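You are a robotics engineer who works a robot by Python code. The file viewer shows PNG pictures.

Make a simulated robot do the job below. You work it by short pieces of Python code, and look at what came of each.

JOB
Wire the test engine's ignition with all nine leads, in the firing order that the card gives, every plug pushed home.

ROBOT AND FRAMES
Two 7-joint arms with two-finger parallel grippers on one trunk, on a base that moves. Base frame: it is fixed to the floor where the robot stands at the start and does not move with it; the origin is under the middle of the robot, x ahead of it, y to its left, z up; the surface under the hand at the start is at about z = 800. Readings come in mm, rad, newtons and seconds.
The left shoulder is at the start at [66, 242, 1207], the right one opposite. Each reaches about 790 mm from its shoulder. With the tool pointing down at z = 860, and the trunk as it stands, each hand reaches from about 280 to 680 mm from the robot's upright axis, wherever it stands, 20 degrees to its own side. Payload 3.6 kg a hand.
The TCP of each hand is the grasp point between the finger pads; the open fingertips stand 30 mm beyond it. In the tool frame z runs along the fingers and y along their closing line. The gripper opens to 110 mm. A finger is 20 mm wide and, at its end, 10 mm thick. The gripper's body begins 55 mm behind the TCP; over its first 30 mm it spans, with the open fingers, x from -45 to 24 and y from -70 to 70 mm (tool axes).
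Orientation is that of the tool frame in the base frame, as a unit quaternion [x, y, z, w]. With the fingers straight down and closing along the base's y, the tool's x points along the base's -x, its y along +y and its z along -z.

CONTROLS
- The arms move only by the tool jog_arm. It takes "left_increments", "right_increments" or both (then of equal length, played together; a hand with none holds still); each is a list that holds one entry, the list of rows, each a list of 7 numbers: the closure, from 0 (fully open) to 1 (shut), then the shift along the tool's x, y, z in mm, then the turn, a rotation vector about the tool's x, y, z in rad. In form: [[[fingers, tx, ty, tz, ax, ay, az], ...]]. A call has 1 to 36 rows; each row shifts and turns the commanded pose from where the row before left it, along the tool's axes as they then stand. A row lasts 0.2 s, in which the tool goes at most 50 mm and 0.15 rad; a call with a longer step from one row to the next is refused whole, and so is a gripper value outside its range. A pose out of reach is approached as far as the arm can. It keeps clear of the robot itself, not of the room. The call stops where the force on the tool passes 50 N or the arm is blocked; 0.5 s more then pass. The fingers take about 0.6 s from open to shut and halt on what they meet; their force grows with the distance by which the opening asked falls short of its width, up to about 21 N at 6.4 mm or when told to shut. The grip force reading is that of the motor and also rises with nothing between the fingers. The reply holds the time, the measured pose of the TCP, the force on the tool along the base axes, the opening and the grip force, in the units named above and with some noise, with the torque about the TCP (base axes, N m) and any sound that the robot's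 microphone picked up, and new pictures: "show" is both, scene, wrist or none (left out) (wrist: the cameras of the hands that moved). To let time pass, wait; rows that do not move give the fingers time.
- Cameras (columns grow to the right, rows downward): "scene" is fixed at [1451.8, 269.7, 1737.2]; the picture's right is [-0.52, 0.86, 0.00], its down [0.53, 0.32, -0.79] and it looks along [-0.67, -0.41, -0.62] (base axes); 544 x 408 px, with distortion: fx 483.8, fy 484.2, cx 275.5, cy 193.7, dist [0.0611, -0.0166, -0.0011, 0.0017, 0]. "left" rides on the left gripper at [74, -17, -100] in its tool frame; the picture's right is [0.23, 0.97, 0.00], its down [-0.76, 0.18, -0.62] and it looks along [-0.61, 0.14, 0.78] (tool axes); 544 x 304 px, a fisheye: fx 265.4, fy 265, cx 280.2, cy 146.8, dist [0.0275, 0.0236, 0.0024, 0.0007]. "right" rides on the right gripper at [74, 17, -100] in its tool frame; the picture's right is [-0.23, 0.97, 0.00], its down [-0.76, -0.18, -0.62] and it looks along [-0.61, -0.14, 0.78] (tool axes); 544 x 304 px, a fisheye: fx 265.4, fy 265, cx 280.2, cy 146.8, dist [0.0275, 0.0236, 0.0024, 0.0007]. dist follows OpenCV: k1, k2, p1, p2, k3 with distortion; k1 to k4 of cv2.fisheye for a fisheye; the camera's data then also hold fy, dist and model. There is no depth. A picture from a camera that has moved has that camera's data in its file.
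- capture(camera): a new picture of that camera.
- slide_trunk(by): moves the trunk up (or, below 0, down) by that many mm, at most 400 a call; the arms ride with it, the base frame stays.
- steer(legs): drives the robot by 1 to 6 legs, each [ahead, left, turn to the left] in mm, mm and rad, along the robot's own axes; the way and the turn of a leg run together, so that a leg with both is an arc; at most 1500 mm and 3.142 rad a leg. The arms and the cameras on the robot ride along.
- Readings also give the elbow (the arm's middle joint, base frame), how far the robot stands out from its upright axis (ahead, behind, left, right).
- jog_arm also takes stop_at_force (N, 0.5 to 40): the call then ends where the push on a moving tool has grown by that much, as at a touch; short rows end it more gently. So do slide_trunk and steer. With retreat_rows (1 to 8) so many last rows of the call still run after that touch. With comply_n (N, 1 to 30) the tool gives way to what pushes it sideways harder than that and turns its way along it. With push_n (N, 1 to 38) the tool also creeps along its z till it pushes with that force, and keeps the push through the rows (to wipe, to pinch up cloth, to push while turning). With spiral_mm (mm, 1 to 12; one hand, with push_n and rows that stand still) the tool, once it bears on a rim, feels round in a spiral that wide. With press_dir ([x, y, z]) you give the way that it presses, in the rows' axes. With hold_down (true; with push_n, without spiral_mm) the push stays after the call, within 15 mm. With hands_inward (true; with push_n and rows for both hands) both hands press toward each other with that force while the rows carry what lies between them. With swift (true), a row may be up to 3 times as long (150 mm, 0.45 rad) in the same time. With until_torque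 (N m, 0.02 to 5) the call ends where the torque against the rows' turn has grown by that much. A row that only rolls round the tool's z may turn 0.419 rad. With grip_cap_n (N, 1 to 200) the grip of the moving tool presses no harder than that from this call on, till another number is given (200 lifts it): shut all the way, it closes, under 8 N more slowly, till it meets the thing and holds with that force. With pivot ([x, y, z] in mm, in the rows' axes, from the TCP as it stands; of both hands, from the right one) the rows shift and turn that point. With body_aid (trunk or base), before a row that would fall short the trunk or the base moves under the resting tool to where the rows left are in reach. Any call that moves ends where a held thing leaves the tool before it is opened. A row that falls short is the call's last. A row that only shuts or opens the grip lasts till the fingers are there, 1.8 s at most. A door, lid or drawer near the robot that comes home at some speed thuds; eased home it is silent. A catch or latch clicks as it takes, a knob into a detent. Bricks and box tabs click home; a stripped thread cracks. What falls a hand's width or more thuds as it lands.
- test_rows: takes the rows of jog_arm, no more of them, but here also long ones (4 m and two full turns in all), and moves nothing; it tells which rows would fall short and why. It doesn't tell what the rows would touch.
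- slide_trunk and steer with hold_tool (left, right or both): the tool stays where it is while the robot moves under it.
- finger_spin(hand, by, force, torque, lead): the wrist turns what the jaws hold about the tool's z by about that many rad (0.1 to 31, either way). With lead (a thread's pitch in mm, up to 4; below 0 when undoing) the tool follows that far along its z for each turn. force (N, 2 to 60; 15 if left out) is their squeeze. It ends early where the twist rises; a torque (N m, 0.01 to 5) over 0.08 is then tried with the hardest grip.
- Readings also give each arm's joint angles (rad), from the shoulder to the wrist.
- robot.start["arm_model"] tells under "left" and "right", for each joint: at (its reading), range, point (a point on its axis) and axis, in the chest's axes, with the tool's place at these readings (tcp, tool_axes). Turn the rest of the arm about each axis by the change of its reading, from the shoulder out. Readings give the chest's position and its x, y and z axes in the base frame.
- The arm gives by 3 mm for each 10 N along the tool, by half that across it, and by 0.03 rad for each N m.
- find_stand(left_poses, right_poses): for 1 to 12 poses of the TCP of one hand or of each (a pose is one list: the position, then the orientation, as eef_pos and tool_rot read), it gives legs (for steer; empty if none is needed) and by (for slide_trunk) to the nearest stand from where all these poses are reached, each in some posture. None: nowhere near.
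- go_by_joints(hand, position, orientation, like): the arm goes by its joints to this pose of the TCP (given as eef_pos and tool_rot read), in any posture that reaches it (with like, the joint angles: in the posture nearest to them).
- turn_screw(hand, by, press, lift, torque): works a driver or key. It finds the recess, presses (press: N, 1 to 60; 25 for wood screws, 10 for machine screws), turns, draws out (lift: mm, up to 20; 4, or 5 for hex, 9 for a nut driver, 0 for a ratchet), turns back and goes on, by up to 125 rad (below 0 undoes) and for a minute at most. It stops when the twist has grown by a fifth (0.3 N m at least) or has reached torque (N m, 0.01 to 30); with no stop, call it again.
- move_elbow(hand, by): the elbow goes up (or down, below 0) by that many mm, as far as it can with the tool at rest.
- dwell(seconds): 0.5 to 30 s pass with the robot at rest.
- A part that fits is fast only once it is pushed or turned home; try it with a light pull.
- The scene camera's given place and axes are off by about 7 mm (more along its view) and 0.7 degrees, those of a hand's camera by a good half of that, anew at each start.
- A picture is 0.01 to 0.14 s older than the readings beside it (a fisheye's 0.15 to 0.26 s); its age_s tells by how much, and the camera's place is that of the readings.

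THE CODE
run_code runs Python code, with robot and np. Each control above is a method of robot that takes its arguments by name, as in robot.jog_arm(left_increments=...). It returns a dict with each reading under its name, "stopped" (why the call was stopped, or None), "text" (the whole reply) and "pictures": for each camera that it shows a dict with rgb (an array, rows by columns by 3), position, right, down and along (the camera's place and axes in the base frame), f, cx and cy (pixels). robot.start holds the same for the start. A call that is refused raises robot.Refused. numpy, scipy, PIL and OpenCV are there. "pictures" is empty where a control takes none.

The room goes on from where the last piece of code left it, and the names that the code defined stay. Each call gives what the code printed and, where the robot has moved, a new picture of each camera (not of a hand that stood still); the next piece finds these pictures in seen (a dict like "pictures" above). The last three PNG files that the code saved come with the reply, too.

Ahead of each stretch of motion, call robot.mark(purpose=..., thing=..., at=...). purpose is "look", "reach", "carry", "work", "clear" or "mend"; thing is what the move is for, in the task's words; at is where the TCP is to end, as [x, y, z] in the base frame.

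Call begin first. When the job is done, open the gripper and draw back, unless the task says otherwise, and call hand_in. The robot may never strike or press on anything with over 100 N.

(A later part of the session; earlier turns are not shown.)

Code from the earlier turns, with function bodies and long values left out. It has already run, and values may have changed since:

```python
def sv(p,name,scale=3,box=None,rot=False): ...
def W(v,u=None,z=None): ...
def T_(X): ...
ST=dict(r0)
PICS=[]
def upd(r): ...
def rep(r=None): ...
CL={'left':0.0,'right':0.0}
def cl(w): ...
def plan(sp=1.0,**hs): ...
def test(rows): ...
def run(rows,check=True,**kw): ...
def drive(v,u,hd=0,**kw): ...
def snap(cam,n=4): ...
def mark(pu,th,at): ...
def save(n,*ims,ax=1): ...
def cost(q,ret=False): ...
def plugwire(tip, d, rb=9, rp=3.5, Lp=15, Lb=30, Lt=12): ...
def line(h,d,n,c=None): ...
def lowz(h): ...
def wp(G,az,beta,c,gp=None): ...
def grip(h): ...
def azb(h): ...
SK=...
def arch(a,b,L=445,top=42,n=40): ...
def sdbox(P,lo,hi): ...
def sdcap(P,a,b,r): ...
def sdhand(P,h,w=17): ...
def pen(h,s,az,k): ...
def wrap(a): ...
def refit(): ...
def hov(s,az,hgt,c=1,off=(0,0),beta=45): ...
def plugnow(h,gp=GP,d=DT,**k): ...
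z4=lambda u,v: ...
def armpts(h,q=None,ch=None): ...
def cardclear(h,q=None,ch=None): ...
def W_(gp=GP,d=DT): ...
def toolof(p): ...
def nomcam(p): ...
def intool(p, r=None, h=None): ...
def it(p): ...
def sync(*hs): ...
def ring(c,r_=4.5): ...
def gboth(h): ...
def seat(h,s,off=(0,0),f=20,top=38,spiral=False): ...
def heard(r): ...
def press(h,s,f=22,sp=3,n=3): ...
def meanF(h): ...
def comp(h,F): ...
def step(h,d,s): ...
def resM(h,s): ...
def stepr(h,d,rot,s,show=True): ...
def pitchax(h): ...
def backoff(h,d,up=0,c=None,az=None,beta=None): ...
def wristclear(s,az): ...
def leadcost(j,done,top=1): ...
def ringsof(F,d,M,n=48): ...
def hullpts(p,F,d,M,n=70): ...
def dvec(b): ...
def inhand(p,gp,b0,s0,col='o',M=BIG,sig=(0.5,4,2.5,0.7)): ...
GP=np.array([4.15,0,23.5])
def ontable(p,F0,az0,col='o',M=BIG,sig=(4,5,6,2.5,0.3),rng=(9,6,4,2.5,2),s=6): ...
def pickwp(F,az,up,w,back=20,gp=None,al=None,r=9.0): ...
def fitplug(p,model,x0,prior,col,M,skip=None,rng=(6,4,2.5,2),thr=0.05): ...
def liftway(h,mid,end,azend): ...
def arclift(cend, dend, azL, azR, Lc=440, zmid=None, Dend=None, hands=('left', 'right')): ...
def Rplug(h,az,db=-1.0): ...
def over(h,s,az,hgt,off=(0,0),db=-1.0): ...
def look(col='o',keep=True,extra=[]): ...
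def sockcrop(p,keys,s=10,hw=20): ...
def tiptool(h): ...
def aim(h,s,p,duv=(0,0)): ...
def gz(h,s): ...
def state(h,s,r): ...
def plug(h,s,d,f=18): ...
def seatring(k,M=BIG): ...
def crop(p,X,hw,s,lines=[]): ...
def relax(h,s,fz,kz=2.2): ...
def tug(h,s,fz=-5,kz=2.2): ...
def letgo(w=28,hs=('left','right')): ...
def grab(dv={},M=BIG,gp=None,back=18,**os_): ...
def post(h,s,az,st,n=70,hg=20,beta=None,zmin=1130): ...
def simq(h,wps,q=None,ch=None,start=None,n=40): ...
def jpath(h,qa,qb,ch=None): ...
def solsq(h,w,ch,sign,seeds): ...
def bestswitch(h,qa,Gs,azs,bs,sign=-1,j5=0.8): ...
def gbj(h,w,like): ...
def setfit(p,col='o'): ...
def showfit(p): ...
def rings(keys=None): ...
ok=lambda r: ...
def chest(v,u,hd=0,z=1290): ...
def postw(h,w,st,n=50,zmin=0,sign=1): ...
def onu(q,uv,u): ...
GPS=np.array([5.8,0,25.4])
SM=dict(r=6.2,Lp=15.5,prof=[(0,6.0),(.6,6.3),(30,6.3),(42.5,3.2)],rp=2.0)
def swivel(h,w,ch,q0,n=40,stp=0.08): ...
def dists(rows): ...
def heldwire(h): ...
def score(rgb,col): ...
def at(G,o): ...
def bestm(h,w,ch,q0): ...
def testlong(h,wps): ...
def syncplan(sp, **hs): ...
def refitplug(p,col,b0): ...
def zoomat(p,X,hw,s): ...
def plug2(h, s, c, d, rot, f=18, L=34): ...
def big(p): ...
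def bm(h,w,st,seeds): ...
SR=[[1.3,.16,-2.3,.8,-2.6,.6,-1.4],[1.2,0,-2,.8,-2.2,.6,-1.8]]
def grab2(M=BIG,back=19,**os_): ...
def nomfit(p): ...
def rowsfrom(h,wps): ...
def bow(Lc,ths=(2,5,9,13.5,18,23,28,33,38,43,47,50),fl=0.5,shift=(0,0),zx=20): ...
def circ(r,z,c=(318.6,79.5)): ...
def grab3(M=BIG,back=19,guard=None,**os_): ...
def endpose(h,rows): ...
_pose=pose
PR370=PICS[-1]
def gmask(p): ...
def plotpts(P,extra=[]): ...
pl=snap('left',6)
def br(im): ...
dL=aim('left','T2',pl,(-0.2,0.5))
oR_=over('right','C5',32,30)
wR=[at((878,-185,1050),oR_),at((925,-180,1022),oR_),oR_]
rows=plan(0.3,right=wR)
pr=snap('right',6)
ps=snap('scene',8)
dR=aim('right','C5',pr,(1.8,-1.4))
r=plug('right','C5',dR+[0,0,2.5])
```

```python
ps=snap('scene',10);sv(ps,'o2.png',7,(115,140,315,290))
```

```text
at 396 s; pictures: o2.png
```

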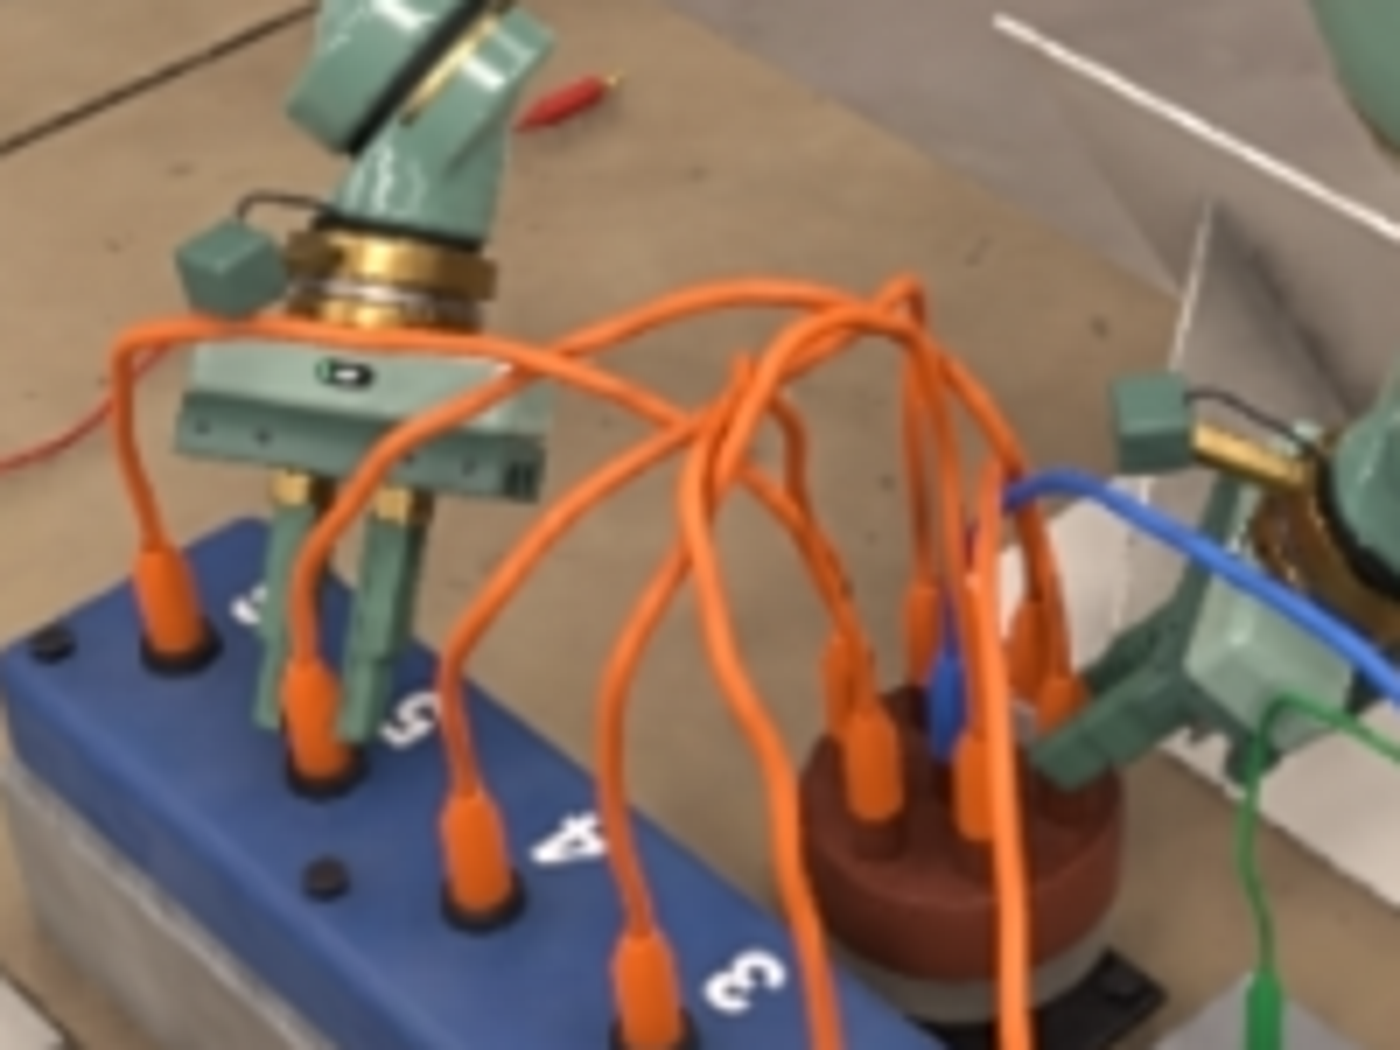

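```python
mark('clear','orange lead for cylinder 5',W(830,-270,1160))
letgo(25)
wR=[backoff('right',26,0),wp((915,-190,1005),32,42,cl(26)),wp((858,-232,1045),38,36,cl(26)),wp((830,-262,1110),70,15,cl(26)),wp((840,-262,1150),112,-8,cl(26))]
wL=[backoff('left',26,4),wp((760,38,1003),-60,42,cl(26)),wp((748,55,1105),-58,38,cl(26)),wp((725,85,1180),-50,20,cl(26)),wp((690,105,1200),-40,0,cl(26))]
for h,w in(('left',wL),('right',wR)):
    for q,e in simq(h,w,n=8): pt,t=armpts(h,q);print('  ',np.round(q,2).tolist(),round(e,1),pt[3],pt[5],cardclear(h,q))
rows=syncplan(0.8,left=wL,right=wR);print(len(rows['left']),test(rows))
r=run(rows);rep(r)
ps=snap('scene',8)
save('o.png',crop(ps,SK['C5']+[0,0,20],24,9,seatring('C5')),crop(ps,SK['T2']+[0,0,20],24,9,seatring('T2')))
```

```text
open [25.3, 25.5] ['stops so far: 1']
   [1.24, 0.8, -1.72, 1.87, -2.28, 0.62, 0.04] 0.0 [ 580.   365.2 1198.2] [ 713.1  128.6 1097.5] 35
   [1.34, 0.96, -1.71, 2.06, -2.22, 0.68, 0.01] 0.2 [ 554.3  400.1 1229.5] [ 691.5  159.2 1146.2] 44
   [1.48, 1.04, -1.69, 2.18, -2.13, 0.83, -0.02] 0.1 [ 542.   415.6 1261.1] [ 681.6  167.5 1208.1] 77
   [1.63, 1.08, -1.64, 2.24, -2.01, 1.01, -0.06] 0.1 [ 536.3  421.5 1290.7] [ 676.5  168.9 1272.2] 130
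   [1.83, 1.04, -1.62, 2.24, -1.93, 1.33, -0.08] 0.1 [ 543.8  414.3 1326.6] [ 675.4  156.6 1339.4] 188
   [1.97, 0.97, -1.63, 2.19, -1.88, 1.59, -0.1] 0.1 [ 552.3  402.2 1356.6] [ 676.1  141.8 1382.9] 226
   [2.06, 0.9, -1.67, 2.14, -1.85, 1.78, -0.09] 0.0 [ 561.2  387.9 1378.6] [ 681.   125.6 1404.9] 245
   [2.11, 0.83, -1.71, 2.1, -1.82, 1.94, -0.08] 0.0 [ 570.3  372.1 1395.8] [ 686.8  107.7 1413.5] 252
   [1.37, 0.41, -1.7, 1.24, -2.28, 0.7, 0.35] 0.0 [ 648.1 -421.7 1211.9] [ 848.  -232.5 1122.6] 162
   [1.47, 0.7, -1.73, 1.7, -2.41, 0.84, 0.49] 0.0 [ 615.5 -501.  1245.6] [ 782.5 -276.6 1171.1] 157
   [1.67, 0.86, -1.81, 1.87, -2.09, 0.94, 0.13] 0.0 [ 587.7 -540.5 1294.4] [ 761.5 -317.6 1231.9] 177
   [1.82, 0.84, -1.87, 1.79, -1.8, 1.13, -0.36] 0.0 [ 588.7 -536.8 1327.7] [ 782.4 -327.3 1279. ] 216
   [1.93, 0.75, -1.91, 1.67, -1.66, 1.37, -0.76] 0.0 [ 601.1 -516.5 1354.3] [ 808.4 -318.7 1313.8] 246
   [2.01, 0.66, -1.97, 1.61, -1.67, 1.51, -1.05] 0.0 [ 611.3 -493.6 1377.8] [ 818.7 -295.7 1337.5] 260
   [2.07, 0.56, -2.03, 1.55, -1.7, 1.62, -1.32] 0.0 [ 619.6 -467.5 1399.1] [ 825.3 -268.9 1354.4] 270
   [2.12, 0.46, -2.09, 1.49, -1.75, 1.69, -1.57] 0.0 [ 627.4 -437.4 1415.4] [ 830.5 -238.2 1362.1] 276
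22 every row is in reach
l tcp [ 688.9  107.9 1221.2] F [-0.2 -0.2  0. ] open 25.3 gf 0.1 el [ 571.3  369.7 1392.8] q [2.08, 0.84, -1.69, 2.11, -1.85, 1.96, -0.08]
r tcp [ 840.5 -265.1 1174.5] F [ 1.5 -0.6  0. ] open 25.5 gf 0.1 el [ 626.7 -445.2 1407.5] q [2.08, 0.48, -2.03, 1.5, -1.81, 1.73, -1.58]
base [314.6 -80.9] 0.18 chest [ 343.8  -82.8 1296.7] t 402.7
  > left joints allow a turn about the tool's z of: [2.967, -3.491]
  > right joints allow a turn about the tool's z of: [5.061, -1.396]
  > stops so far: 1
at 403 s; pictures: scene, right, left, o.png
```

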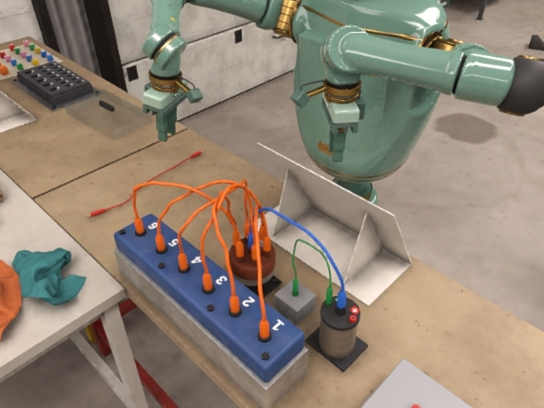

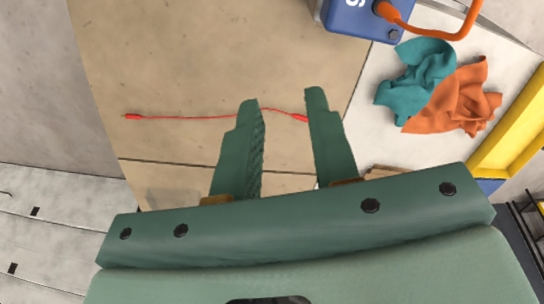

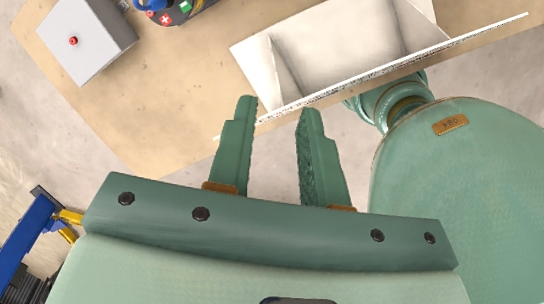

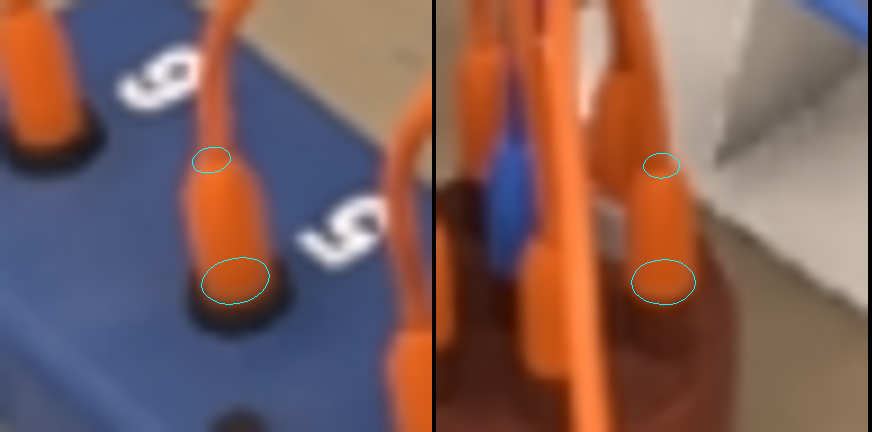

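```python
GP[:]=GPS
P328=[p for p in PICS if p['cam']=='left' and abs(p['st']['clock']-327.8)<1][-1]
rF,im=ontable(P328,(962,-553),-12,'r',SM,rng=(5,3,2,2));rN,im2=ontable(P328,(526,-586),182,'r',SM,rng=(5,3,2,2));print(rF,rN);save('o.png',im,im2)
wF=pickwp(rF['F'],rF['az'],0,26,19,r=6.4);wN=pickwp(rN['F'],rN['az'],0,26,19,r=6.4)
for st in[(314,-447,0,1290),(314,-447,-5,1290),(314,-447,0,1220),(314,-447,-3,1230)]:
    print(st,'R far',bm('right',wF,st,SR));print('      L near',bm('left',wN,st,[[1.0,-.29,-1.98,.92,-1.78,1.79,.41]]))
for z in(1290,1220):
  for u in(300,355):
    print(z,u,'R',bestm('right',wp(SK['coilred']+[0,0,20],-35,42,1),chest(316,u,0,z),[1.8,.1,-2.25,1.7,-2.6,1.8,2.0]))
    print('     L',bestm('left',wp(SK['supply']+[0,0,20],-70,42,1),chest(316,u,0,z),[1.3,.6,-1.5,1.4,-1.5,.8,-.9]))
```

```text
{'F': array([ 962.9, -549.8,  806.4]), 'az': np.float64(-12.807515530038204), 'pitch': np.float64(0.06311707243928971)} {'F': array([ 530.4, -583.6,  806.4]), 'az': np.float64(179.6906445266579), 'pitch': np.float64(-0.721053785515519)}
(314, -447, 0, 1290) R far (np.float64(0.12), [1.29, -0.06, -2.42, 0.81, -2.74, 0.9, -1.28], array([ 643.7, -649.5, 1161.3]), 326)
      L near None
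(314, -447, -5, 1290) R far (np.float64(0.18), [1.21, -0.19, -2.38, 0.59, -2.65, 0.8, -1.43], array([ 610.4, -635.9, 1142.5]), 326)
      L near None
(314, -447, 0, 1220) R far (np.float64(0.11), [1.6, 0.02, -2.45, 1.24, -2.76, 1.08, -1.22], array([ 686.4, -675.7, 1168.1]), 326)
      L near (np.float64(0.1), [1.0, -0.31, -1.55, 0.89, -2.12, 2.02, 0.53], array([ 600.9, -326.8, 1035. ]), 75)
(314, -447, -3, 1230) R far (np.float64(0.12), [1.53, -0.04, -2.42, 1.11, -2.74, 1.03, -1.29], array([ 667.2, -674. , 1158.8]), 326)
      L near (np.float64(0.15), [1.0, -0.25, -1.56, 0.93, -2.07, 1.96, 0.57], array([ 610.4, -325. , 1040.9]), 72)
1290 300 R (np.float64(0.25), [1.65, -0.15, -2.23, 1.51, -2.61, 1.74, 1.93], array([ 667.6,  126.8, 1272. ]), 71)
     L (np.float64(1.14), [1.08, 0.77, -1.4, 1.37, -1.55, 0.85, -1.17], array([ 572.3,  737.9, 1163.2]), 339)
1290 355 R (np.float64(0.25), [1.72, -0.03, -2.31, 1.68, -2.6, 1.66, 2.04], array([ 674. ,  144.4, 1293.4]), 78)
     L (np.float64(1.07), [1.14, 0.67, -1.49, 1.39, -1.61, 0.77, -0.97], array([ 593.1,  768.5, 1164.1]), 339)
1220 300 R (np.float64(0.3), [1.87, -0.11, -2.14, 1.69, -2.54, 1.85, 1.9], array([ 684.9,  115.7, 1256.9]), 68)
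     L (np.float64(0.91), [1.42, 0.89, -1.66, 1.61, -1.45, 0.78, -0.98], array([ 589. ,  766.9, 1157.1]), 339)
1220 355 R (np.float64(0.34), [1.94, 0.02, -2.23, 1.86, -2.53, 1.75, 2.0], array([ 686.2,  131.3, 1278.3]), 75)
     L (np.float64(0.89), [1.43, 0.78, -1.67, 1.62, -1.58, 0.74, -0.77], array([ 612.2,  796.2, 1152. ]), 339)
at 403 s; pictures: o.png
```

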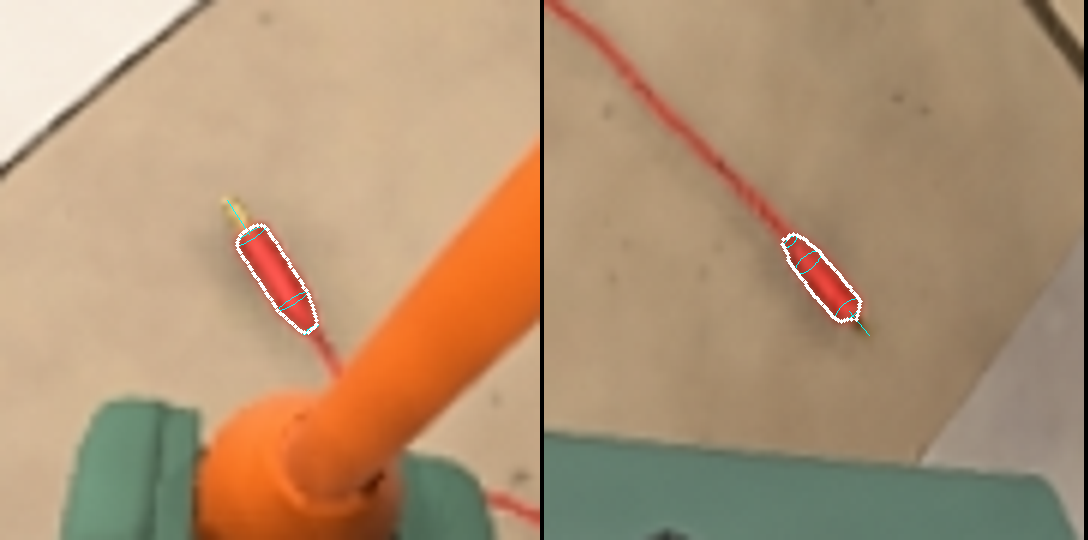

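```python
mark('reach','red lead',wF[0])
r=drive(312,-446,-4);rep(r)
b=ST['robot x, y, heading'];bv=T_([b[0],b[1],0])
if not r['stopped'] and bv[0]<320:
    r=upd(robot.slide_trunk(by=-75));rep(r)
    wR=[wp((905,-570,975),150,-32,cl(26)),pickwp(rF['F'],rF['az'],40,26,r=6.4)]
    wL=[wp((620,-400,1040),-25,-16,cl(26)),wp((545,-470,960),-14,-25,cl(26))]
    wL2=[wp((548,-570,880),-3,-44,cl(26)),pickwp(rN['F'],rN['az'],40,26,r=6.4),wN]
    for h,w in(('left',wL+wL2),('right',wR+[wF])):
        for q,e in simq(h,w,n=10): pt,t=armpts(h,q);print('  ',np.round(q,2).tolist(),round(e,1),pt[3],pt[5],cardclear(h,q))
    rows=syncplan(0.85,left=wL,right=wR);print(len(rows['left']),test(rows))
```

```text
l tcp [ 696.1 -277.7 1221.4] F [-0.7 -0.5 -0.3] open 25.3 gf 0.1 el [ 602.1   -6.  1392. ] q [2.09, 0.84, -1.69, 2.11, -1.85, 1.96, -0.08]
r tcp [ 821.2 -662.1 1174.9] F [ 0.6 -0.2  0.3] open 25.5 gf 0.0 el [ 593.  -826.2 1410. ] q [2.08, 0.48, -2.03, 1.5, -1.81, 1.72, -1.58]
base [ 318.5 -441.5] -4.35 chest [ 339.1 -440.  1296.6] t 405.3
  > stops so far: 1
l tcp [ 696.3 -279.1 1147.9] F [ 0.9  0.4 -0.5] open 25.3 gf 0.0 el [ 622.3   -2.4 1294.5] q [2.02, 0.87, -1.53, 2.17, -1.94, 2.08, -0.06]
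r tcp [ 821.  -662.  1098.4] F [-0.1  0.3  0.7] open 25.5 gf 0.2 el [ 606.2 -839.4 1337.7] q [2.13, 0.53, -2.0, 1.6, -1.84, 1.74, -1.52]
base [ 318.5 -441.2] -4.35 chest [ 358.4 -442.4 1224.1] t 406.8
  > stops so far: 1
   [2.01, 0.86, -1.53, 2.18, -1.94, 2.08, -0.05] 0.0 [ 625.3   -1.5 1294.9] [ 696.  -279.  1337.9] 167
   [1.93, 0.69, -1.51, 2.17, -1.92, 2.08, 0.22] 0.1 [ 660.5  -46.4 1285.1] [ 688.  -333.4 1311.9] 154
   [1.83, 0.53, -1.51, 2.14, -1.92, 2.07, 0.47] 0.1 [ 686.8  -93.  1264.1] [ 678.8 -381.9 1281.5] 136
   [1.72, 0.38, -1.52, 2.09, -1.92, 2.05, 0.69] 0.1 [ 702.5 -136.9 1234. ] [ 668.2 -424.1 1247.2] 114
   [1.59, 0.27, -1.53, 2.09, -1.95, 2.0, 0.9] 0.1 [ 706.9 -172.  1194.1] [ 643.8 -454.1 1209.6] 84
   [1.47, 0.17, -1.56, 2.03, -2.0, 1.95, 1.05] 0.1 [ 702.2 -203.  1154. ] [ 626.7 -482.1 1168.8] 52
   [1.36, 0.07, -1.59, 1.81, -1.97, 1.91, 1.03] 0.0 [ 691.6 -233.1 1121.7] [ 648.1 -519.3 1124.1] 32
   [1.27, -0.06, -1.6, 1.5, -1.91, 1.89, 0.93] 0.1 [ 674.4 -272.1 1095.4] [ 676.8 -560.9 1074.5] 34
   [1.17, -0.17, -1.63, 1.18, -1.85, 1.87, 0.79] 0.2 [ 651.6 -304.4 1071.7] [ 701.5 -583.8 1014.4] 50
   [1.08, -0.24, -1.68, 0.96, -1.85, 1.84, 0.65] 0.2 [ 630.  -321.8 1050.7] [ 705.5 -584.5  955.1] 64
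   [2.13, 0.53, -2.0, 1.6, -1.84, 1.74, -1.52] 0.0 [ 608.8 -838.3 1331.9] [ 812.6 -637.9 1286.7] 471
   [2.12, 0.44, -2.01, 1.57, -1.89, 1.7, -1.57] 0.0 [ 621.3 -814.3 1334. ] [ 814.8 -606.1 1279.8] 446
   [2.1, 0.36, -2.03, 1.55, -1.95, 1.65, -1.61] 0.0 [ 632.4 -792.3 1330.5] [ 815.4 -578.3 1263.8] 421
   [2.07, 0.29, -2.06, 1.53, -2.01, 1.59, -1.64] 0.0 [ 642.5 -772.3 1322.4] [ 814.8 -554.7 1240.6] 397
   [2.02, 0.23, -2.09, 1.5, -2.09, 1.51, -1.66] 0.0 [ 651.4 -754.2 1310.4] [ 813.4 -535.6 1211.7] 370
   [1.97, 0.18, -2.13, 1.48, -2.18, 1.43, -1.67] 0.0 [ 658.9 -737.8 1295.1] [ 811.5 -521.1 1179. ] 347
   [1.91, 0.13, -2.17, 1.45, -2.3, 1.34, -1.63] 0.0 [ 665.2 -724.2 1275.3] [ 807.  -511.7 1139.4] 327
   [1.8, 0.07, -2.24, 1.39, -2.48, 1.23, -1.53] 0.1 [ 670.9 -708.3 1239.2] [ 801.8 -506.5 1078.3] 312
   [1.66, 0.02, -2.32, 1.29, -2.7, 1.13, -1.4] 0.2 [ 670.9 -693.9 1194.8] [ 793.8 -508.7 1009.5] 314
   [1.52, -0.02, -2.35, 1.13, -2.78, 1.06, -1.35] 0.1 [ 664.1 -681.2 1150.9] [ 792.1 -510.9  955.1] 326
13 every row is in reach
at 407 s; pictures: scene, right, left
```

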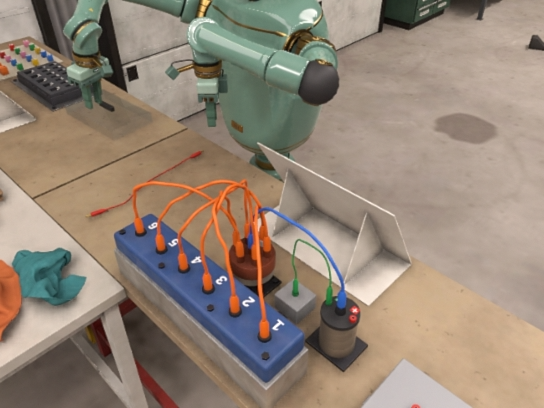

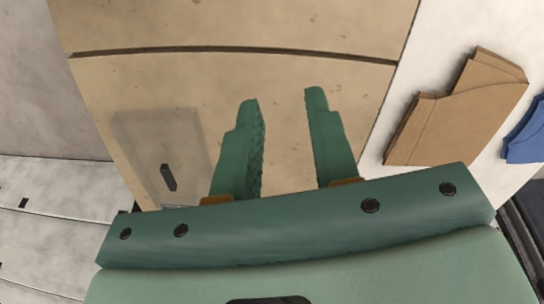

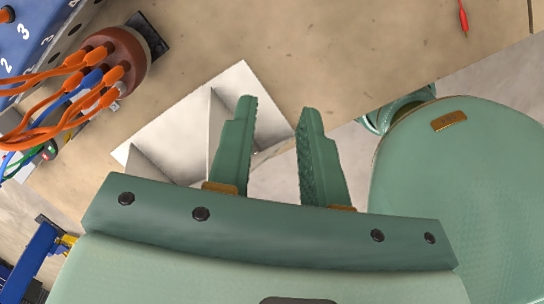

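```python
r=upd(robot.move_elbow(hand='left',by=45))
for q,e in simq('left',wL+wL2,n=10): pt,t=armpts('left',q);print('  ',np.round(q,2).tolist(),round(e,1),pt[3],pt[5],cardclear('left',q))
rows=syncplan(0.85,left=wL,right=wR)
r=run(rows);rep(r);print(cardclear('left'))
pr=snap('right');rF0=rF;rF,im=ontable(pr,rF['F'],rF['az'],'r',SM);print(rF);save('o.png',im)
```

```text
[2.24, 0.85, -1.79, 2.17, -1.75, 1.86, -0.01] 0.0 [ 608.6   -3.6 1334.3] [ 696.9 -279.3 1336.2] 194
   [2.15, 0.68, -1.76, 2.17, -1.72, 1.84, 0.27] 0.0 [ 644.1  -48.4 1331.8] [ 688.5 -333.7 1310.8] 184
   [2.05, 0.52, -1.74, 2.14, -1.69, 1.8, 0.52] 0.1 [ 673.1  -95.1 1317.3] [ 678.9 -382.3 1280.9] 171
   [1.95, 0.37, -1.73, 2.09, -1.67, 1.77, 0.74] 0.1 [ 693.6 -139.6 1292.6] [ 668.  -424.4 1247. ] 153
   [1.83, 0.26, -1.73, 2.08, -1.68, 1.69, 0.97] 0.1 [ 705.2 -175.7 1258.2] [ 643.6 -454.4 1209.4] 130
   [1.71, 0.15, -1.76, 2.03, -1.7, 1.63, 1.13] 0.1 [ 708.6 -209.4 1220.2] [ 626.7 -482.3 1168.6] 104
   [1.59, 0.04, -1.79, 1.81, -1.65, 1.61, 1.09] 0.0 [ 703.9 -241.4 1182. ] [ 648.2 -519.5 1123.9] 81
   [1.46, -0.09, -1.81, 1.5, -1.58, 1.63, 0.97] 0.1 [ 689.4 -280.5 1145. ] [ 676.9 -561.  1074.3] 69
   [1.33, -0.2, -1.84, 1.19, -1.51, 1.67, 0.81] 0.2 [ 666.8 -312.3 1108.5] [ 701.6 -583.9 1014.3] 68
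   [1.22, -0.26, -1.91, 0.96, -1.51, 1.67, 0.67] 0.2 [ 644.  -329.6 1078. ] [ 705.5 -584.5  955.1] 72
l tcp [ 549.3 -471.1  986.7] F [ 0.  -0.2  0.5] open 25.3 gf 0.1 el [ 708.4 -217.2 1211.7] q [1.67, 0.12, -1.76, 2.0, -1.72, 1.62, 1.15]
r tcp [ 928.4 -540.8  867.5] F [-0.2 -0.5  0. ] open 25.5 gf 0.1 el [ 670.  -693.3 1187. ] q [1.64, 0.01, -2.34, 1.27, -2.74, 1.12, -1.38]
base [ 318.5 -441.2] -4.35 chest [ 357.2 -442.7 1222.6] t 410.8
  > left joints allow a turn about the tool's z of: [2.793, -1.92]
  > right joints allow a turn about the tool's z of: [4.538, -1.745]
  > stops so far: 1
97
{'F': array([ 959.1, -552.1,  806.1]), 'az': np.float64(-13.650884073937782), 'pitch': np.float64(1.1734305817306256)}
at 411 s; pictures: scene, right, left, o.png
```

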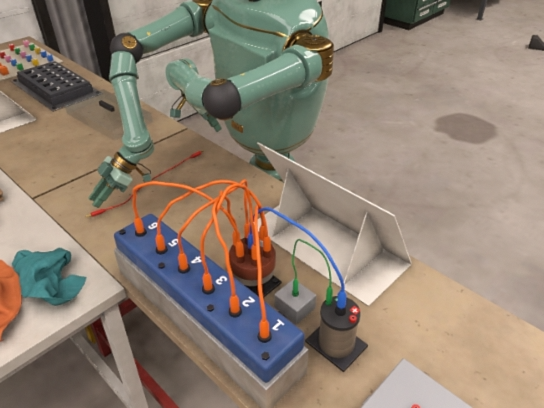

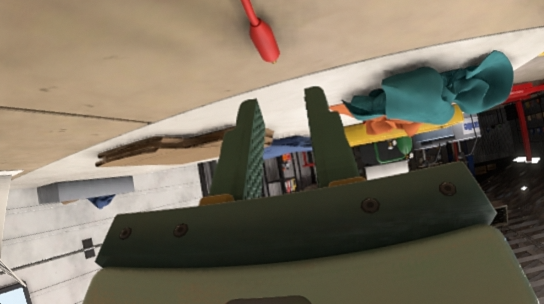

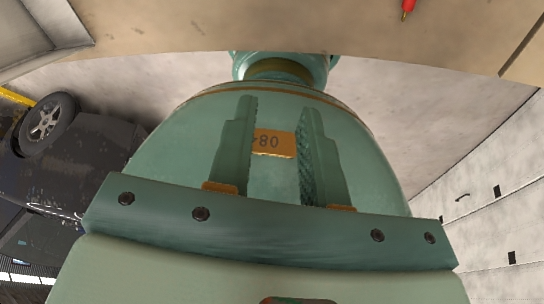

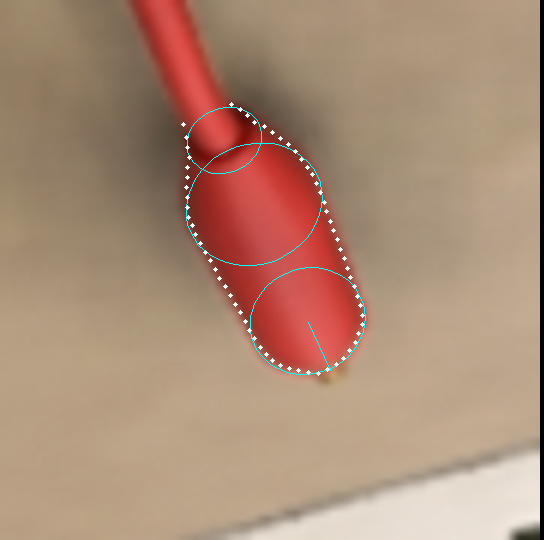

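```python
rF['F'][:2]=[961,-551.8];rF['az']=-13.3
r=grab3(M=SM,back=20,right=rF)
g=grip('right');aR,bR=azb('right');e=np.array([np.cos(np.radians(aR)),np.sin(np.radians(aR)),0])
wR=[wp(g+e*2+[0,0,10],aR,-40,1),wp(g+e*14+[0,0,32],aR,-14,1)]
wL=wL2[:2]
rowsR=plan(0.55,right=wR)['right'];rowsL=plan(0.6,left=wL)['left'];n=max(len(rowsR)+2,len(rowsL)+3)
rows=dict(right=rowsR+[[1,0,0,0,0,0,0]]*(n-len(rowsR)),left=[[CL['left'],0,0,0,0,0,0]]*(n-len(rowsL))+rowsL);print(n,test(rows))
mark('reach','red lead, near plug',wN[0])
r=run(rows);rep(r);print(cardclear('left'))
pl=snap('left');rN0=rN;rN,im=ontable(pl,rN['F'],rN['az'],'r',SM,sig=(6,6,8,2.5,.3),rng=(12,9,6,4,2.5,2));print(rN);save('o.png',im)
print(test(plan(0.5,left=[pickwp(rN['F'],rN['az'],-1,26,19,r=6.4)])))
```

```text
None
{'right': (np.float64(799.7), array([-1.8,  1. ,  2.5]))}
right G [ 941.7 -548.5  806. ] low 799.8 s 21.5 open 11.2 F [-1.7 -1.3  4.8]
12 every row is in reach
l tcp [ 564.8 -583.8  867.5] F [ 0.1 -0.2  0. ] open 25.3 gf 0.2 el [ 658.9 -316.5 1093.8] q [1.29, -0.22, -1.85, 1.1, -1.52, 1.69, 0.75]
r tcp [ 926.8 -544.4  863.5] F [-0.   0.1 -0.7] open 11.2 gf 21.6 el [ 665.8 -686.9 1172.9] q [1.57, 0.0, -2.1, 0.84, -1.84, 1.14, -2.38]
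base [ 318.5 -441.2] -4.35 chest [ 358.2 -442.  1221. ] t 415.3
  > left joints allow a turn about the tool's z of: [3.665, -2.269]
  > right joints allow a turn about the tool's z of: [5.585, -0.524]
  > stops so far: 1
65
{'F': array([ 527.2, -586.7,  806.3]), 'az': np.float64(180.57855296545972), 'pitch': np.float64(0.6917572244013704)}
every row is in reach
at 415 s; pictures: scene, right, left, o.png
```

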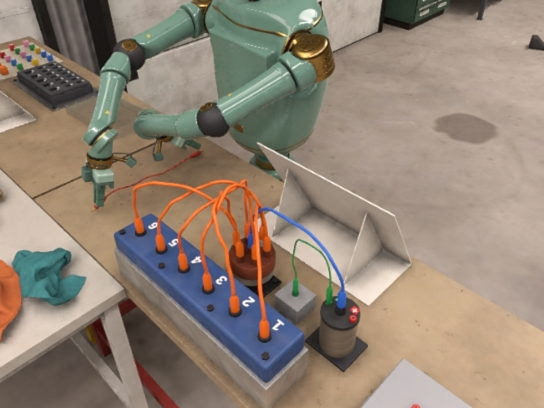

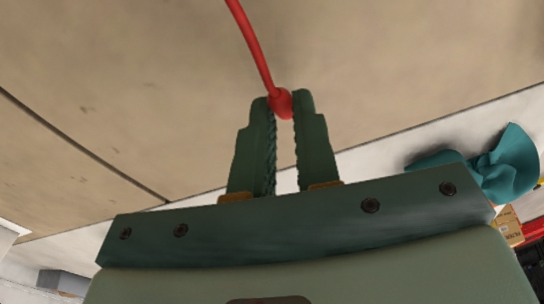

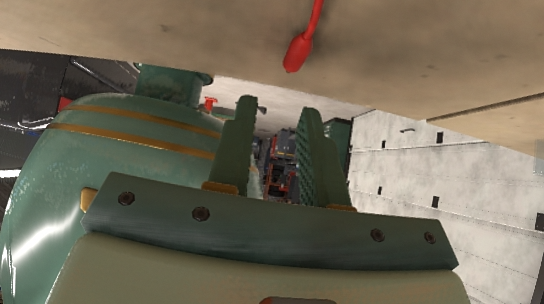

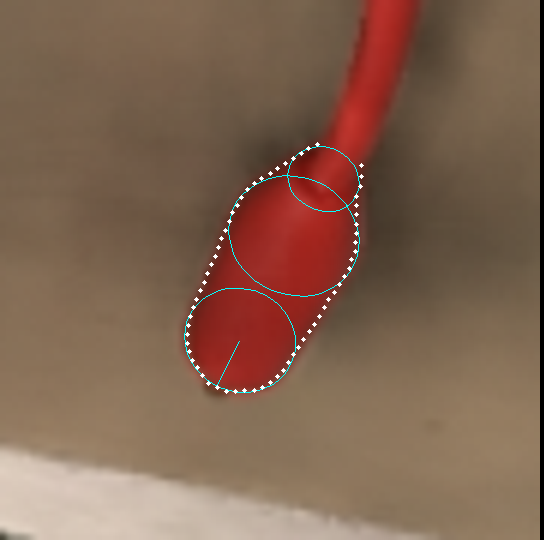

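```python
rN['F'][:2]=[528,-586.3]
r=grab3(M=SM,back=19,left=rN);rep(r)
gl,gr=grip('left'),grip('right');(aL,bL),(aR,bR)=azb('left'),azb('right')
wL=[wp(gl+[3,0,14],aL,-40,1),wp((575,-578,875),-2,-20,1),wp((640,-505,1000),-28,8,1),wp((765,-398,1125),-56,32,1),wp((840,-345,1220),-72,42,1)]
wR=[wp(gr+[-1,0,8],aR,-13,1),wp((922,-557,885),163,-8,1),wp((893,-638,1000),122,10,1),wp((815,-625,1125),50,32,1),wp((790,-535,1220),-38,42,1)]
for h,w in(('left',wL),('right',wR)):
    for q,e in simq(h,w,n=10): pt,t=armpts(h,q);print('  ',np.round(q,2).tolist(),round(e,1),pt[3],pt[5],cardclear(h,q))
rows=syncplan(0.9,left=wL,right=wR);print(len(rows['left']),dists(rows));print(test({h:x[:36] for h,x in rows.items()}))
```

```text
None
{'left': (np.float64(799.8), array([-1.1,  0.5,  2.7]))}
left G [ 548.4 -585.4  805.6] low 799.4 s 22.4 open 11.6 F [ 0.5 -0.3  2.2]
l tcp [ 563.5 -585.2  826.8] F [ 0.5 -0.3  2.2] open 11.6 gf 20.7 el [ 643.6 -325.2 1075. ] q [1.21, -0.24, -1.89, 0.99, -1.52, 1.66, 0.7]
r tcp [ 926.9 -544.3  863.4] F [0.  0.7 0. ] open 11.2 gf 20.8 el [ 665.8 -686.9 1172.9] q [1.57, 0.0, -2.1, 0.84, -1.84, 1.14, -2.38]
base [ 318.5 -441.2] -4.35 chest [ 358.2 -441.8 1221. ] t 417.1
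  > left joints allow a turn about the tool's z of: [3.665, -2.269]
  > stops so far: 1
   [1.21, -0.26, -1.89, 0.97, -1.52, 1.66, 0.69] 0.1 [ 644.  -327.2 1073.9] [ 705.2 -583.1  953.2] 69
   [1.35, -0.2, -1.89, 1.29, -1.64, 1.49, 1.03] 0.0 [ 669.3 -311.6 1111.5] [ 672.2 -584.2 1014.1] 68
   [1.54, -0.18, -1.89, 1.53, -1.76, 1.44, 1.26] 0.2 [ 686.  -307.6 1164.6] [ 644.  -580.5 1077.7] 93
   [1.71, -0.13, -1.87, 1.72, -1.83, 1.45, 1.26] 0.0 [ 695.5 -294.2 1216.6] [ 626.3 -561.9 1130.8] 119
   [1.88, -0.03, -1.85, 1.93, -1.91, 1.45, 1.22] 0.1 [ 699.3 -261.8 1270.6] [ 613.3 -523.  1180. ] 145
   [2.03, 0.14, -1.83, 2.12, -1.98, 1.42, 1.11] 0.2 [ 693.8 -210.6 1316.1] [ 611.5 -472.  1222.8] 166
   [2.12, 0.42, -1.83, 2.23, -1.99, 1.31, 0.84] 0.0 [ 676.2 -123.1 1335.1] [ 639.7 -400.1 1259. ] 178
   [2.16, 0.7, -1.83, 2.22, -1.89, 1.18, 0.41] 0.0 [ 640.5  -40.4 1329.9] [ 682.5 -324.4 1292.3] 183
   [2.17, 0.87, -1.77, 2.05, -1.62, 1.13, -0.13] 0.0 [ 612.     2.5 1317.4] [ 734.2 -259.6 1331.2] 184
   [2.15, 0.9, -1.69, 1.76, -1.35, 1.25, -0.69] 0.0 [ 607.9    8.7 1313.1] [ 794.1 -203.8 1376.1] 182
   [1.58, 0.01, -2.1, 0.84, -1.84, 1.15, -2.38] 0.0 [ 668.1 -685.  1169.6] [ 882.5 -533.5 1047.8] 378
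   [1.76, 0.17, -2.03, 0.93, -1.67, 1.45, -2.39] 0.0 [ 667.8 -734.2 1229.1] [ 909.5 -595.9 1150.4] 447
   [1.85, 0.32, -2.0, 0.97, -1.57, 1.63, -2.22] 0.1 [ 654.9 -779.4 1255.2] [ 916.2 -666.9 1202.1] 507
   [1.92, 0.51, -1.91, 1.24, -1.52, 1.55, -1.73] 0.0 [ 627.9 -834.  1275.3] [ 880.6 -696.8 1242.8] 518
   [1.99, 0.73, -1.83, 1.59, -1.53, 1.38, -1.11] 0.0 [ 586.4 -888.7 1285.6] [ 817.4 -714.7 1274.2] 515
   [2.06, 0.88, -1.79, 1.86, -1.62, 1.23, -0.48] 0.0 [ 549.  -921.9 1292.3] [ 754.7 -718.4 1298.1] 509
   [2.18, 0.89, -1.81, 2.05, -1.88, 1.23, 0.19] 0.0 [ 537.1 -922.8 1315.5] [ 705.3 -687.4 1321.7] 487
   [2.3, 0.72, -1.83, 2.13, -2.13, 1.45, 0.78] 0.1 [ 554.7 -884.5 1358.7] [ 671.3 -620.1 1343.6] 444
   [2.4, 0.44, -1.84, 2.04, -2.2, 1.75, 1.18] 0.0 [ 577.8 -808.5 1405.1] [ 659.9 -534.4 1361.7] 393
   [2.46, 0.13, -1.87, 1.77, -2.16, 2.03, 1.39] 0.0 [ 587.1 -714.5 1431.1] [ 673.  -443.7 1376.2] 346
34 [382, 379, 371, 359, 346, 333, 320, 309, 301, 294, 285, 275, 264, 253, 243, 235, 230, 228, 228, 230, 232, 236, 238, 240, 240, 238, 236, 232, 228, 222, 214, 206, 199, 196]
every row is in reach
at 417 s; pictures: scene, left
```

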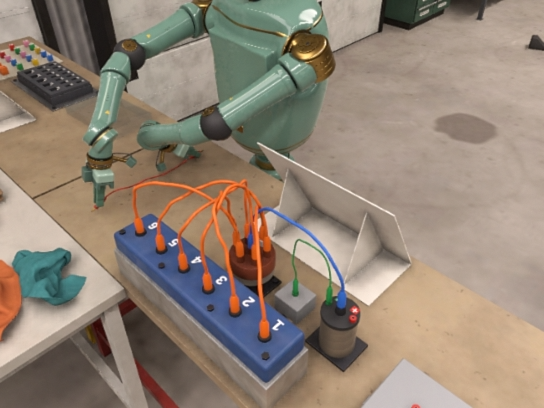

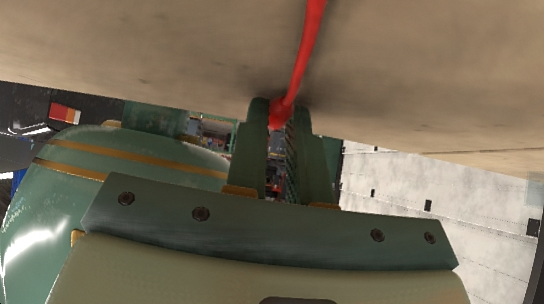

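```python
rows1=syncplan(0.3,left=wL[:2],right=wR[:2]);E={h:endpose(h,rows1[h]) for h in rows1}
pose=lambda h:E[h]
try: rows2=syncplan(0.95,left=wL[2:],right=wR[2:])
finally: pose=_pose
rows={h:rows1[h]+rows2[h] for h in rows1};print(len(rows1['left']),len(rows['left']),dists(rows))
mark('carry','red lead',wp(SK['coilred']+[0,0,20],-35,42,1)[0])
r=run(rows);rep(r)
if not r['stopped']: look('R')
```

```text
12 40 [382, 381, 380, 378, 376, 372, 369, 364, 359, 354, 349, 348, 344, 333, 320, 310, 301, 292, 282, 270, 258, 247, 238, 231, 228, 228, 230, 233, 236, 239, 240, 239, 237, 234, 229, 223, 216, 207, 199, 196]
l tcp [ 831.5 -324.5 1235.9] F [ 0.3  0.1 -0.1] open 11.6 gf 21.0 el [ 608.6    7.3 1304.2] q [2.08, 0.91, -1.6, 1.76, -1.42, 1.29, -0.69]
r tcp [ 773.9 -521.9 1235.9] F [ 0.1  1.  -0.3] open 11.2 gf 20.9 el [ 587.5 -718.8 1430.8] q [2.44, 0.13, -1.85, 1.77, -2.2, 2.06, 1.38]
base [ 318.5 -441.2] -4.35 chest [ 356.4 -441.7 1223.5] t 426.1
  > left joints allow a turn about the tool's z of: [2.269, -4.014]
  > right joints allow a turn about the tool's z of: [1.92, -4.538]
  > stops so far: 1
left e,tilt,s,y [-1.9, 2.7, 18.9, 0.1] table pitch 1.4 e by height -0.8
right e,tilt,s,y [-0.4, 0.3, 20.6, 0.1] table pitch 1.9 e by height -0.4
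at 426 s; pictures: scene, right, left, o.png
```

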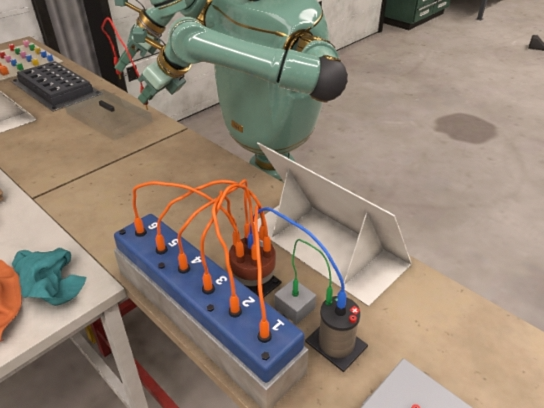

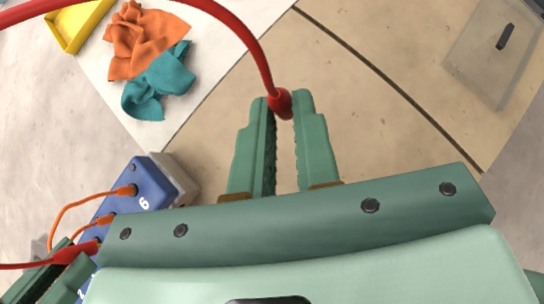

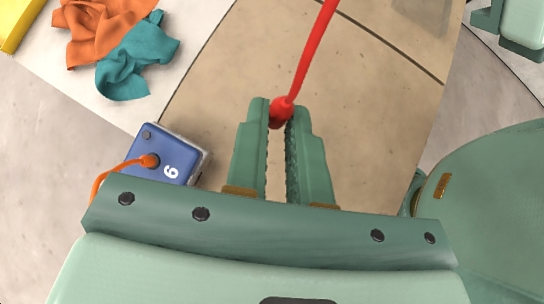

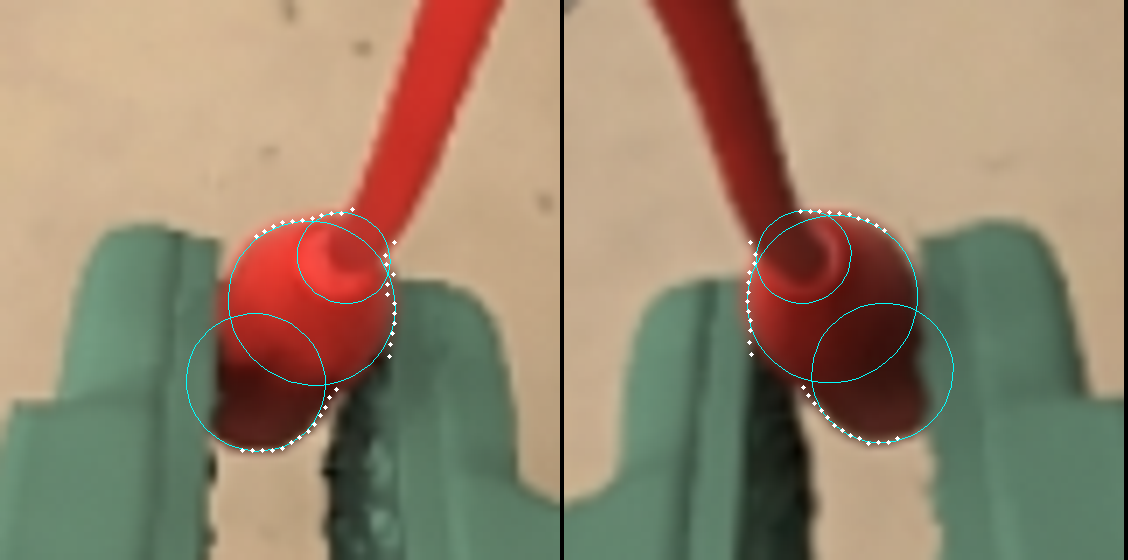

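```python
r=drive(310,345,0);rep(r)
oL_=over('left','supply',-72,40,db=-0.5);oR_=over('right','coilred',-32,40,db=-0.5)
wL=[at((855,468,1060),oL_),oL_]
wR=[at((785,288,1075),oR_),oR_]
for h,w,f in(('left',wL,over('left','supply',-72,-15)),('right',wR,over('right','coilred',-32,-15))):
    for q,e in simq(h,w+[f],n=7): pt,t=armpts(h,q);print('  ',np.round(q,2).tolist(),round(e,1),pt[3],pt[5],cardclear(h,q))
rows=syncplan(0.6,left=wL,right=wR);print(len(rows['left']),test(rows),dists(rows));print(testlong('right',wR+[over('right','coilred',-32,-20)]))
pl=snap('left');pr=snap('right')
save('o.png',np.concatenate([sockcrop(pl,['supply','coilred']),sockcrop(PR370,['coilred']),sockcrop(pr,['coilred'])],1))
```

```text
l tcp [ 813.5  501.6 1235. ] F [0.6 0.6 0.2] open 11.8 gf 20.9 el [ 566.4  820.1 1300.7] q [2.08, 0.91, -1.59, 1.76, -1.42, 1.29, -0.69]
r tcp [ 770.5  300.5 1235.7] F [-0.1  0.6 -0.7] open 11.2 gf 20.5 el [ 602.9   89.3 1425.8] q [2.44, 0.13, -1.85, 1.77, -2.2, 2.06, 1.37]
base [308.7 345.2] 0.07 chest [ 350.7  346.8 1223.5] t 431.3
  > stops so far: 1
   [2.08, 0.91, -1.59, 1.77, -1.42, 1.29, -0.69] 0.0 [ 567.7  818.1 1302. ] [ 765.   619.5 1375.8] 413
   [1.97, 0.91, -1.62, 1.77, -1.42, 1.18, -0.72] 0.0 [ 576.3  817.3 1279.5] [ 781.4  618.  1324.7] 398
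   [1.86, 0.9, -1.64, 1.75, -1.42, 1.08, -0.77] 0.0 [ 584.4  814.4 1256.6] [ 795.1  616.5 1273.2] 379
   [1.75, 0.88, -1.66, 1.72, -1.41, 0.98, -0.83] 0.0 [ 591.6  809.9 1232.6] [ 805.5  615.1 1221.3] 363
   [1.65, 0.85, -1.68, 1.68, -1.42, 0.89, -0.86] 0.0 [ 598.1  803.2 1209. ] [ 811.3  611.3 1170.1] 351
   [1.55, 0.81, -1.69, 1.62, -1.42, 0.8, -0.9] 0.0 [ 602.6  795.3 1184.2] [ 813.9  608.3 1118.9] 344
   [1.44, 0.77, -1.7, 1.55, -1.4, 0.73, -0.96] 0.1 [ 605.4  785.8 1158.7] [ 814.3  606.9 1068.5] 344
   [2.44, 0.13, -1.85, 1.77, -2.2, 2.06, 1.38] 0.0 [ 604.7   92.9 1428.7] [ 663.7  371.3 1376.1] 235
   [2.35, 0.13, -1.87, 1.85, -2.26, 2.02, 1.5] 0.0 [ 622.8   93.8 1406.3] [ 661.1  369.9 1328.7] 213
   [2.26, 0.11, -1.91, 1.9, -2.33, 1.99, 1.61] 0.0 [ 639.2   97.3 1381.6] [ 660.   368.3 1282.3] 173
   [2.16, 0.1, -1.97, 1.93, -2.4, 1.95, 1.7] 0.0 [ 653.5  102.4 1354.9] [ 659.6  366.5 1236.8] 138
   [2.07, 0.1, -2.04, 1.92, -2.48, 1.9, 1.77] 0.0 [ 665.3  101.3 1326.3] [ 669.3  357.7 1192.1] 107
   [1.98, 0.09, -2.1, 1.88, -2.56, 1.84, 1.82] 0.0 [ 674.4  101.6 1295.8] [ 678.6  350.  1147.4] 86
   [1.87, 0.07, -2.16, 1.83, -2.63, 1.8, 1.88] 0.0 [ 680.7  108.8 1262.3] [ 679.8  349.3 1101.4] 66
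11 every row is in reach [196, 195, 195, 195, 194, 194, 194, 195, 197, 199, 200]
every row is in reach
at 431 s; pictures: scene, right, left, o.png
```

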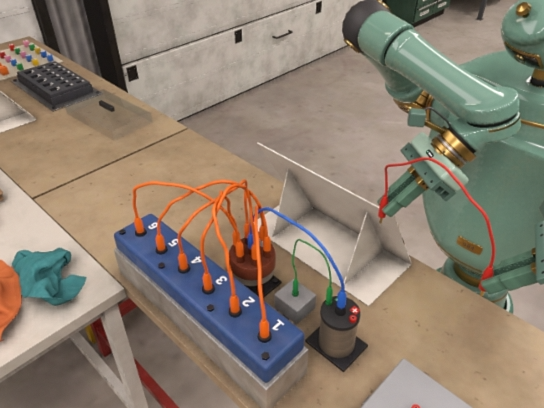

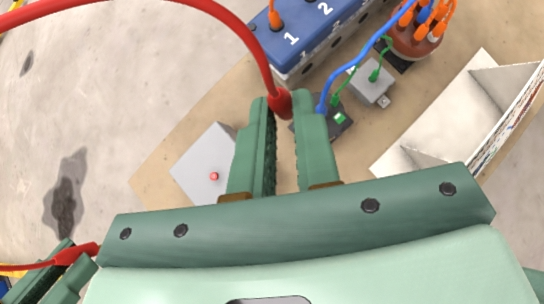

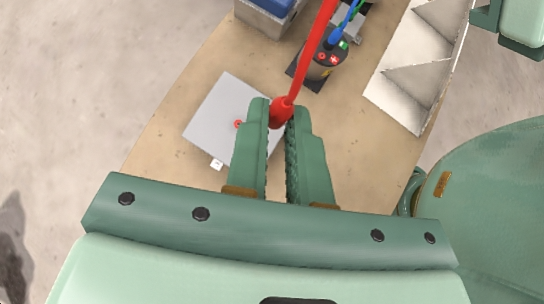

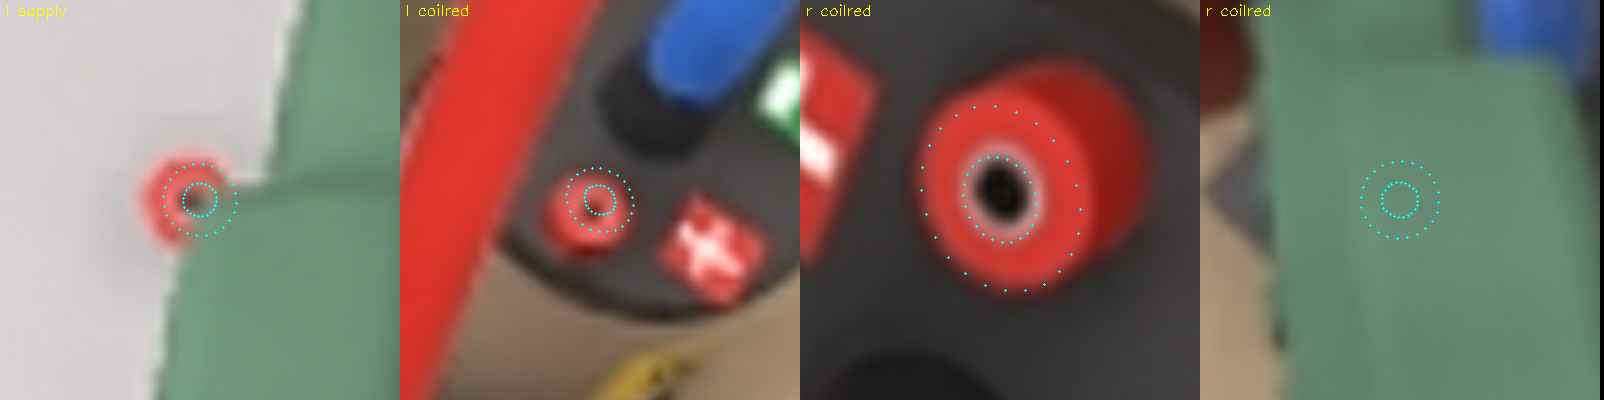

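```python
def offs(h,az,f=7,s=3):
    a=np.radians(az);fw=np.array([np.cos(a),np.sin(a)]);lf=np.array([-np.sin(a),np.cos(a)]);return fw*f+lf*(s if h=='left' else -s)
oL_=over('left','supply',-72,38,offs('left',-72),db=-0.5);oR_=over('right','coilred',-32,40,offs('right',-32,6,2.5),db=-0.5)
wL=[at((857,463,1060),oL_),oL_];wR=[at((790,284,1075),oR_),oR_]
mark('carry','red lead',oR_[0])
r=run(syncplan(0.55,left=wL,right=wR));rep(r);print(cardclear('right'))
pl=snap('left',6);pr=snap('right',6);ps=snap('scene',10)
save('o.png',np.concatenate([sockcrop(pl,['supply','coilred']),sockcrop(pr,['coilred'])],1),np.concatenate([showfit(pl),showfit(pr),crop(ps,SK['coilred']+[0,0,35],25,8,heldwire('right')+rings(['coilred']))],1),ax=0)
```

```text
l tcp [859.4 476.9 984.4] F [ 1.  -0.5 -0.3] open 11.7 gf 21.1 el [ 608.   790.3 1181.6] q [1.53, 0.79, -1.67, 1.6, -1.43, 0.81, -0.9]
r tcp [ 790.7  276.8 1013.5] F [ 0.6 -0.7 -0.4] open 11.2 gf 20.9 el [ 669.3   93.7 1298.2] q [1.99, 0.12, -2.1, 1.89, -2.56, 1.84, 1.8]
base [308.7 344.9] 0.07 chest [ 347.6  347.5 1223.3] t 434.2
  > left joints allow a turn about the tool's z of: [2.094, -4.712]
  > right joints allow a turn about the tool's z of: [1.396, -5.236]
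  > stops so far: 1
86
at 434 s; pictures: scene, right, left, o.png
```

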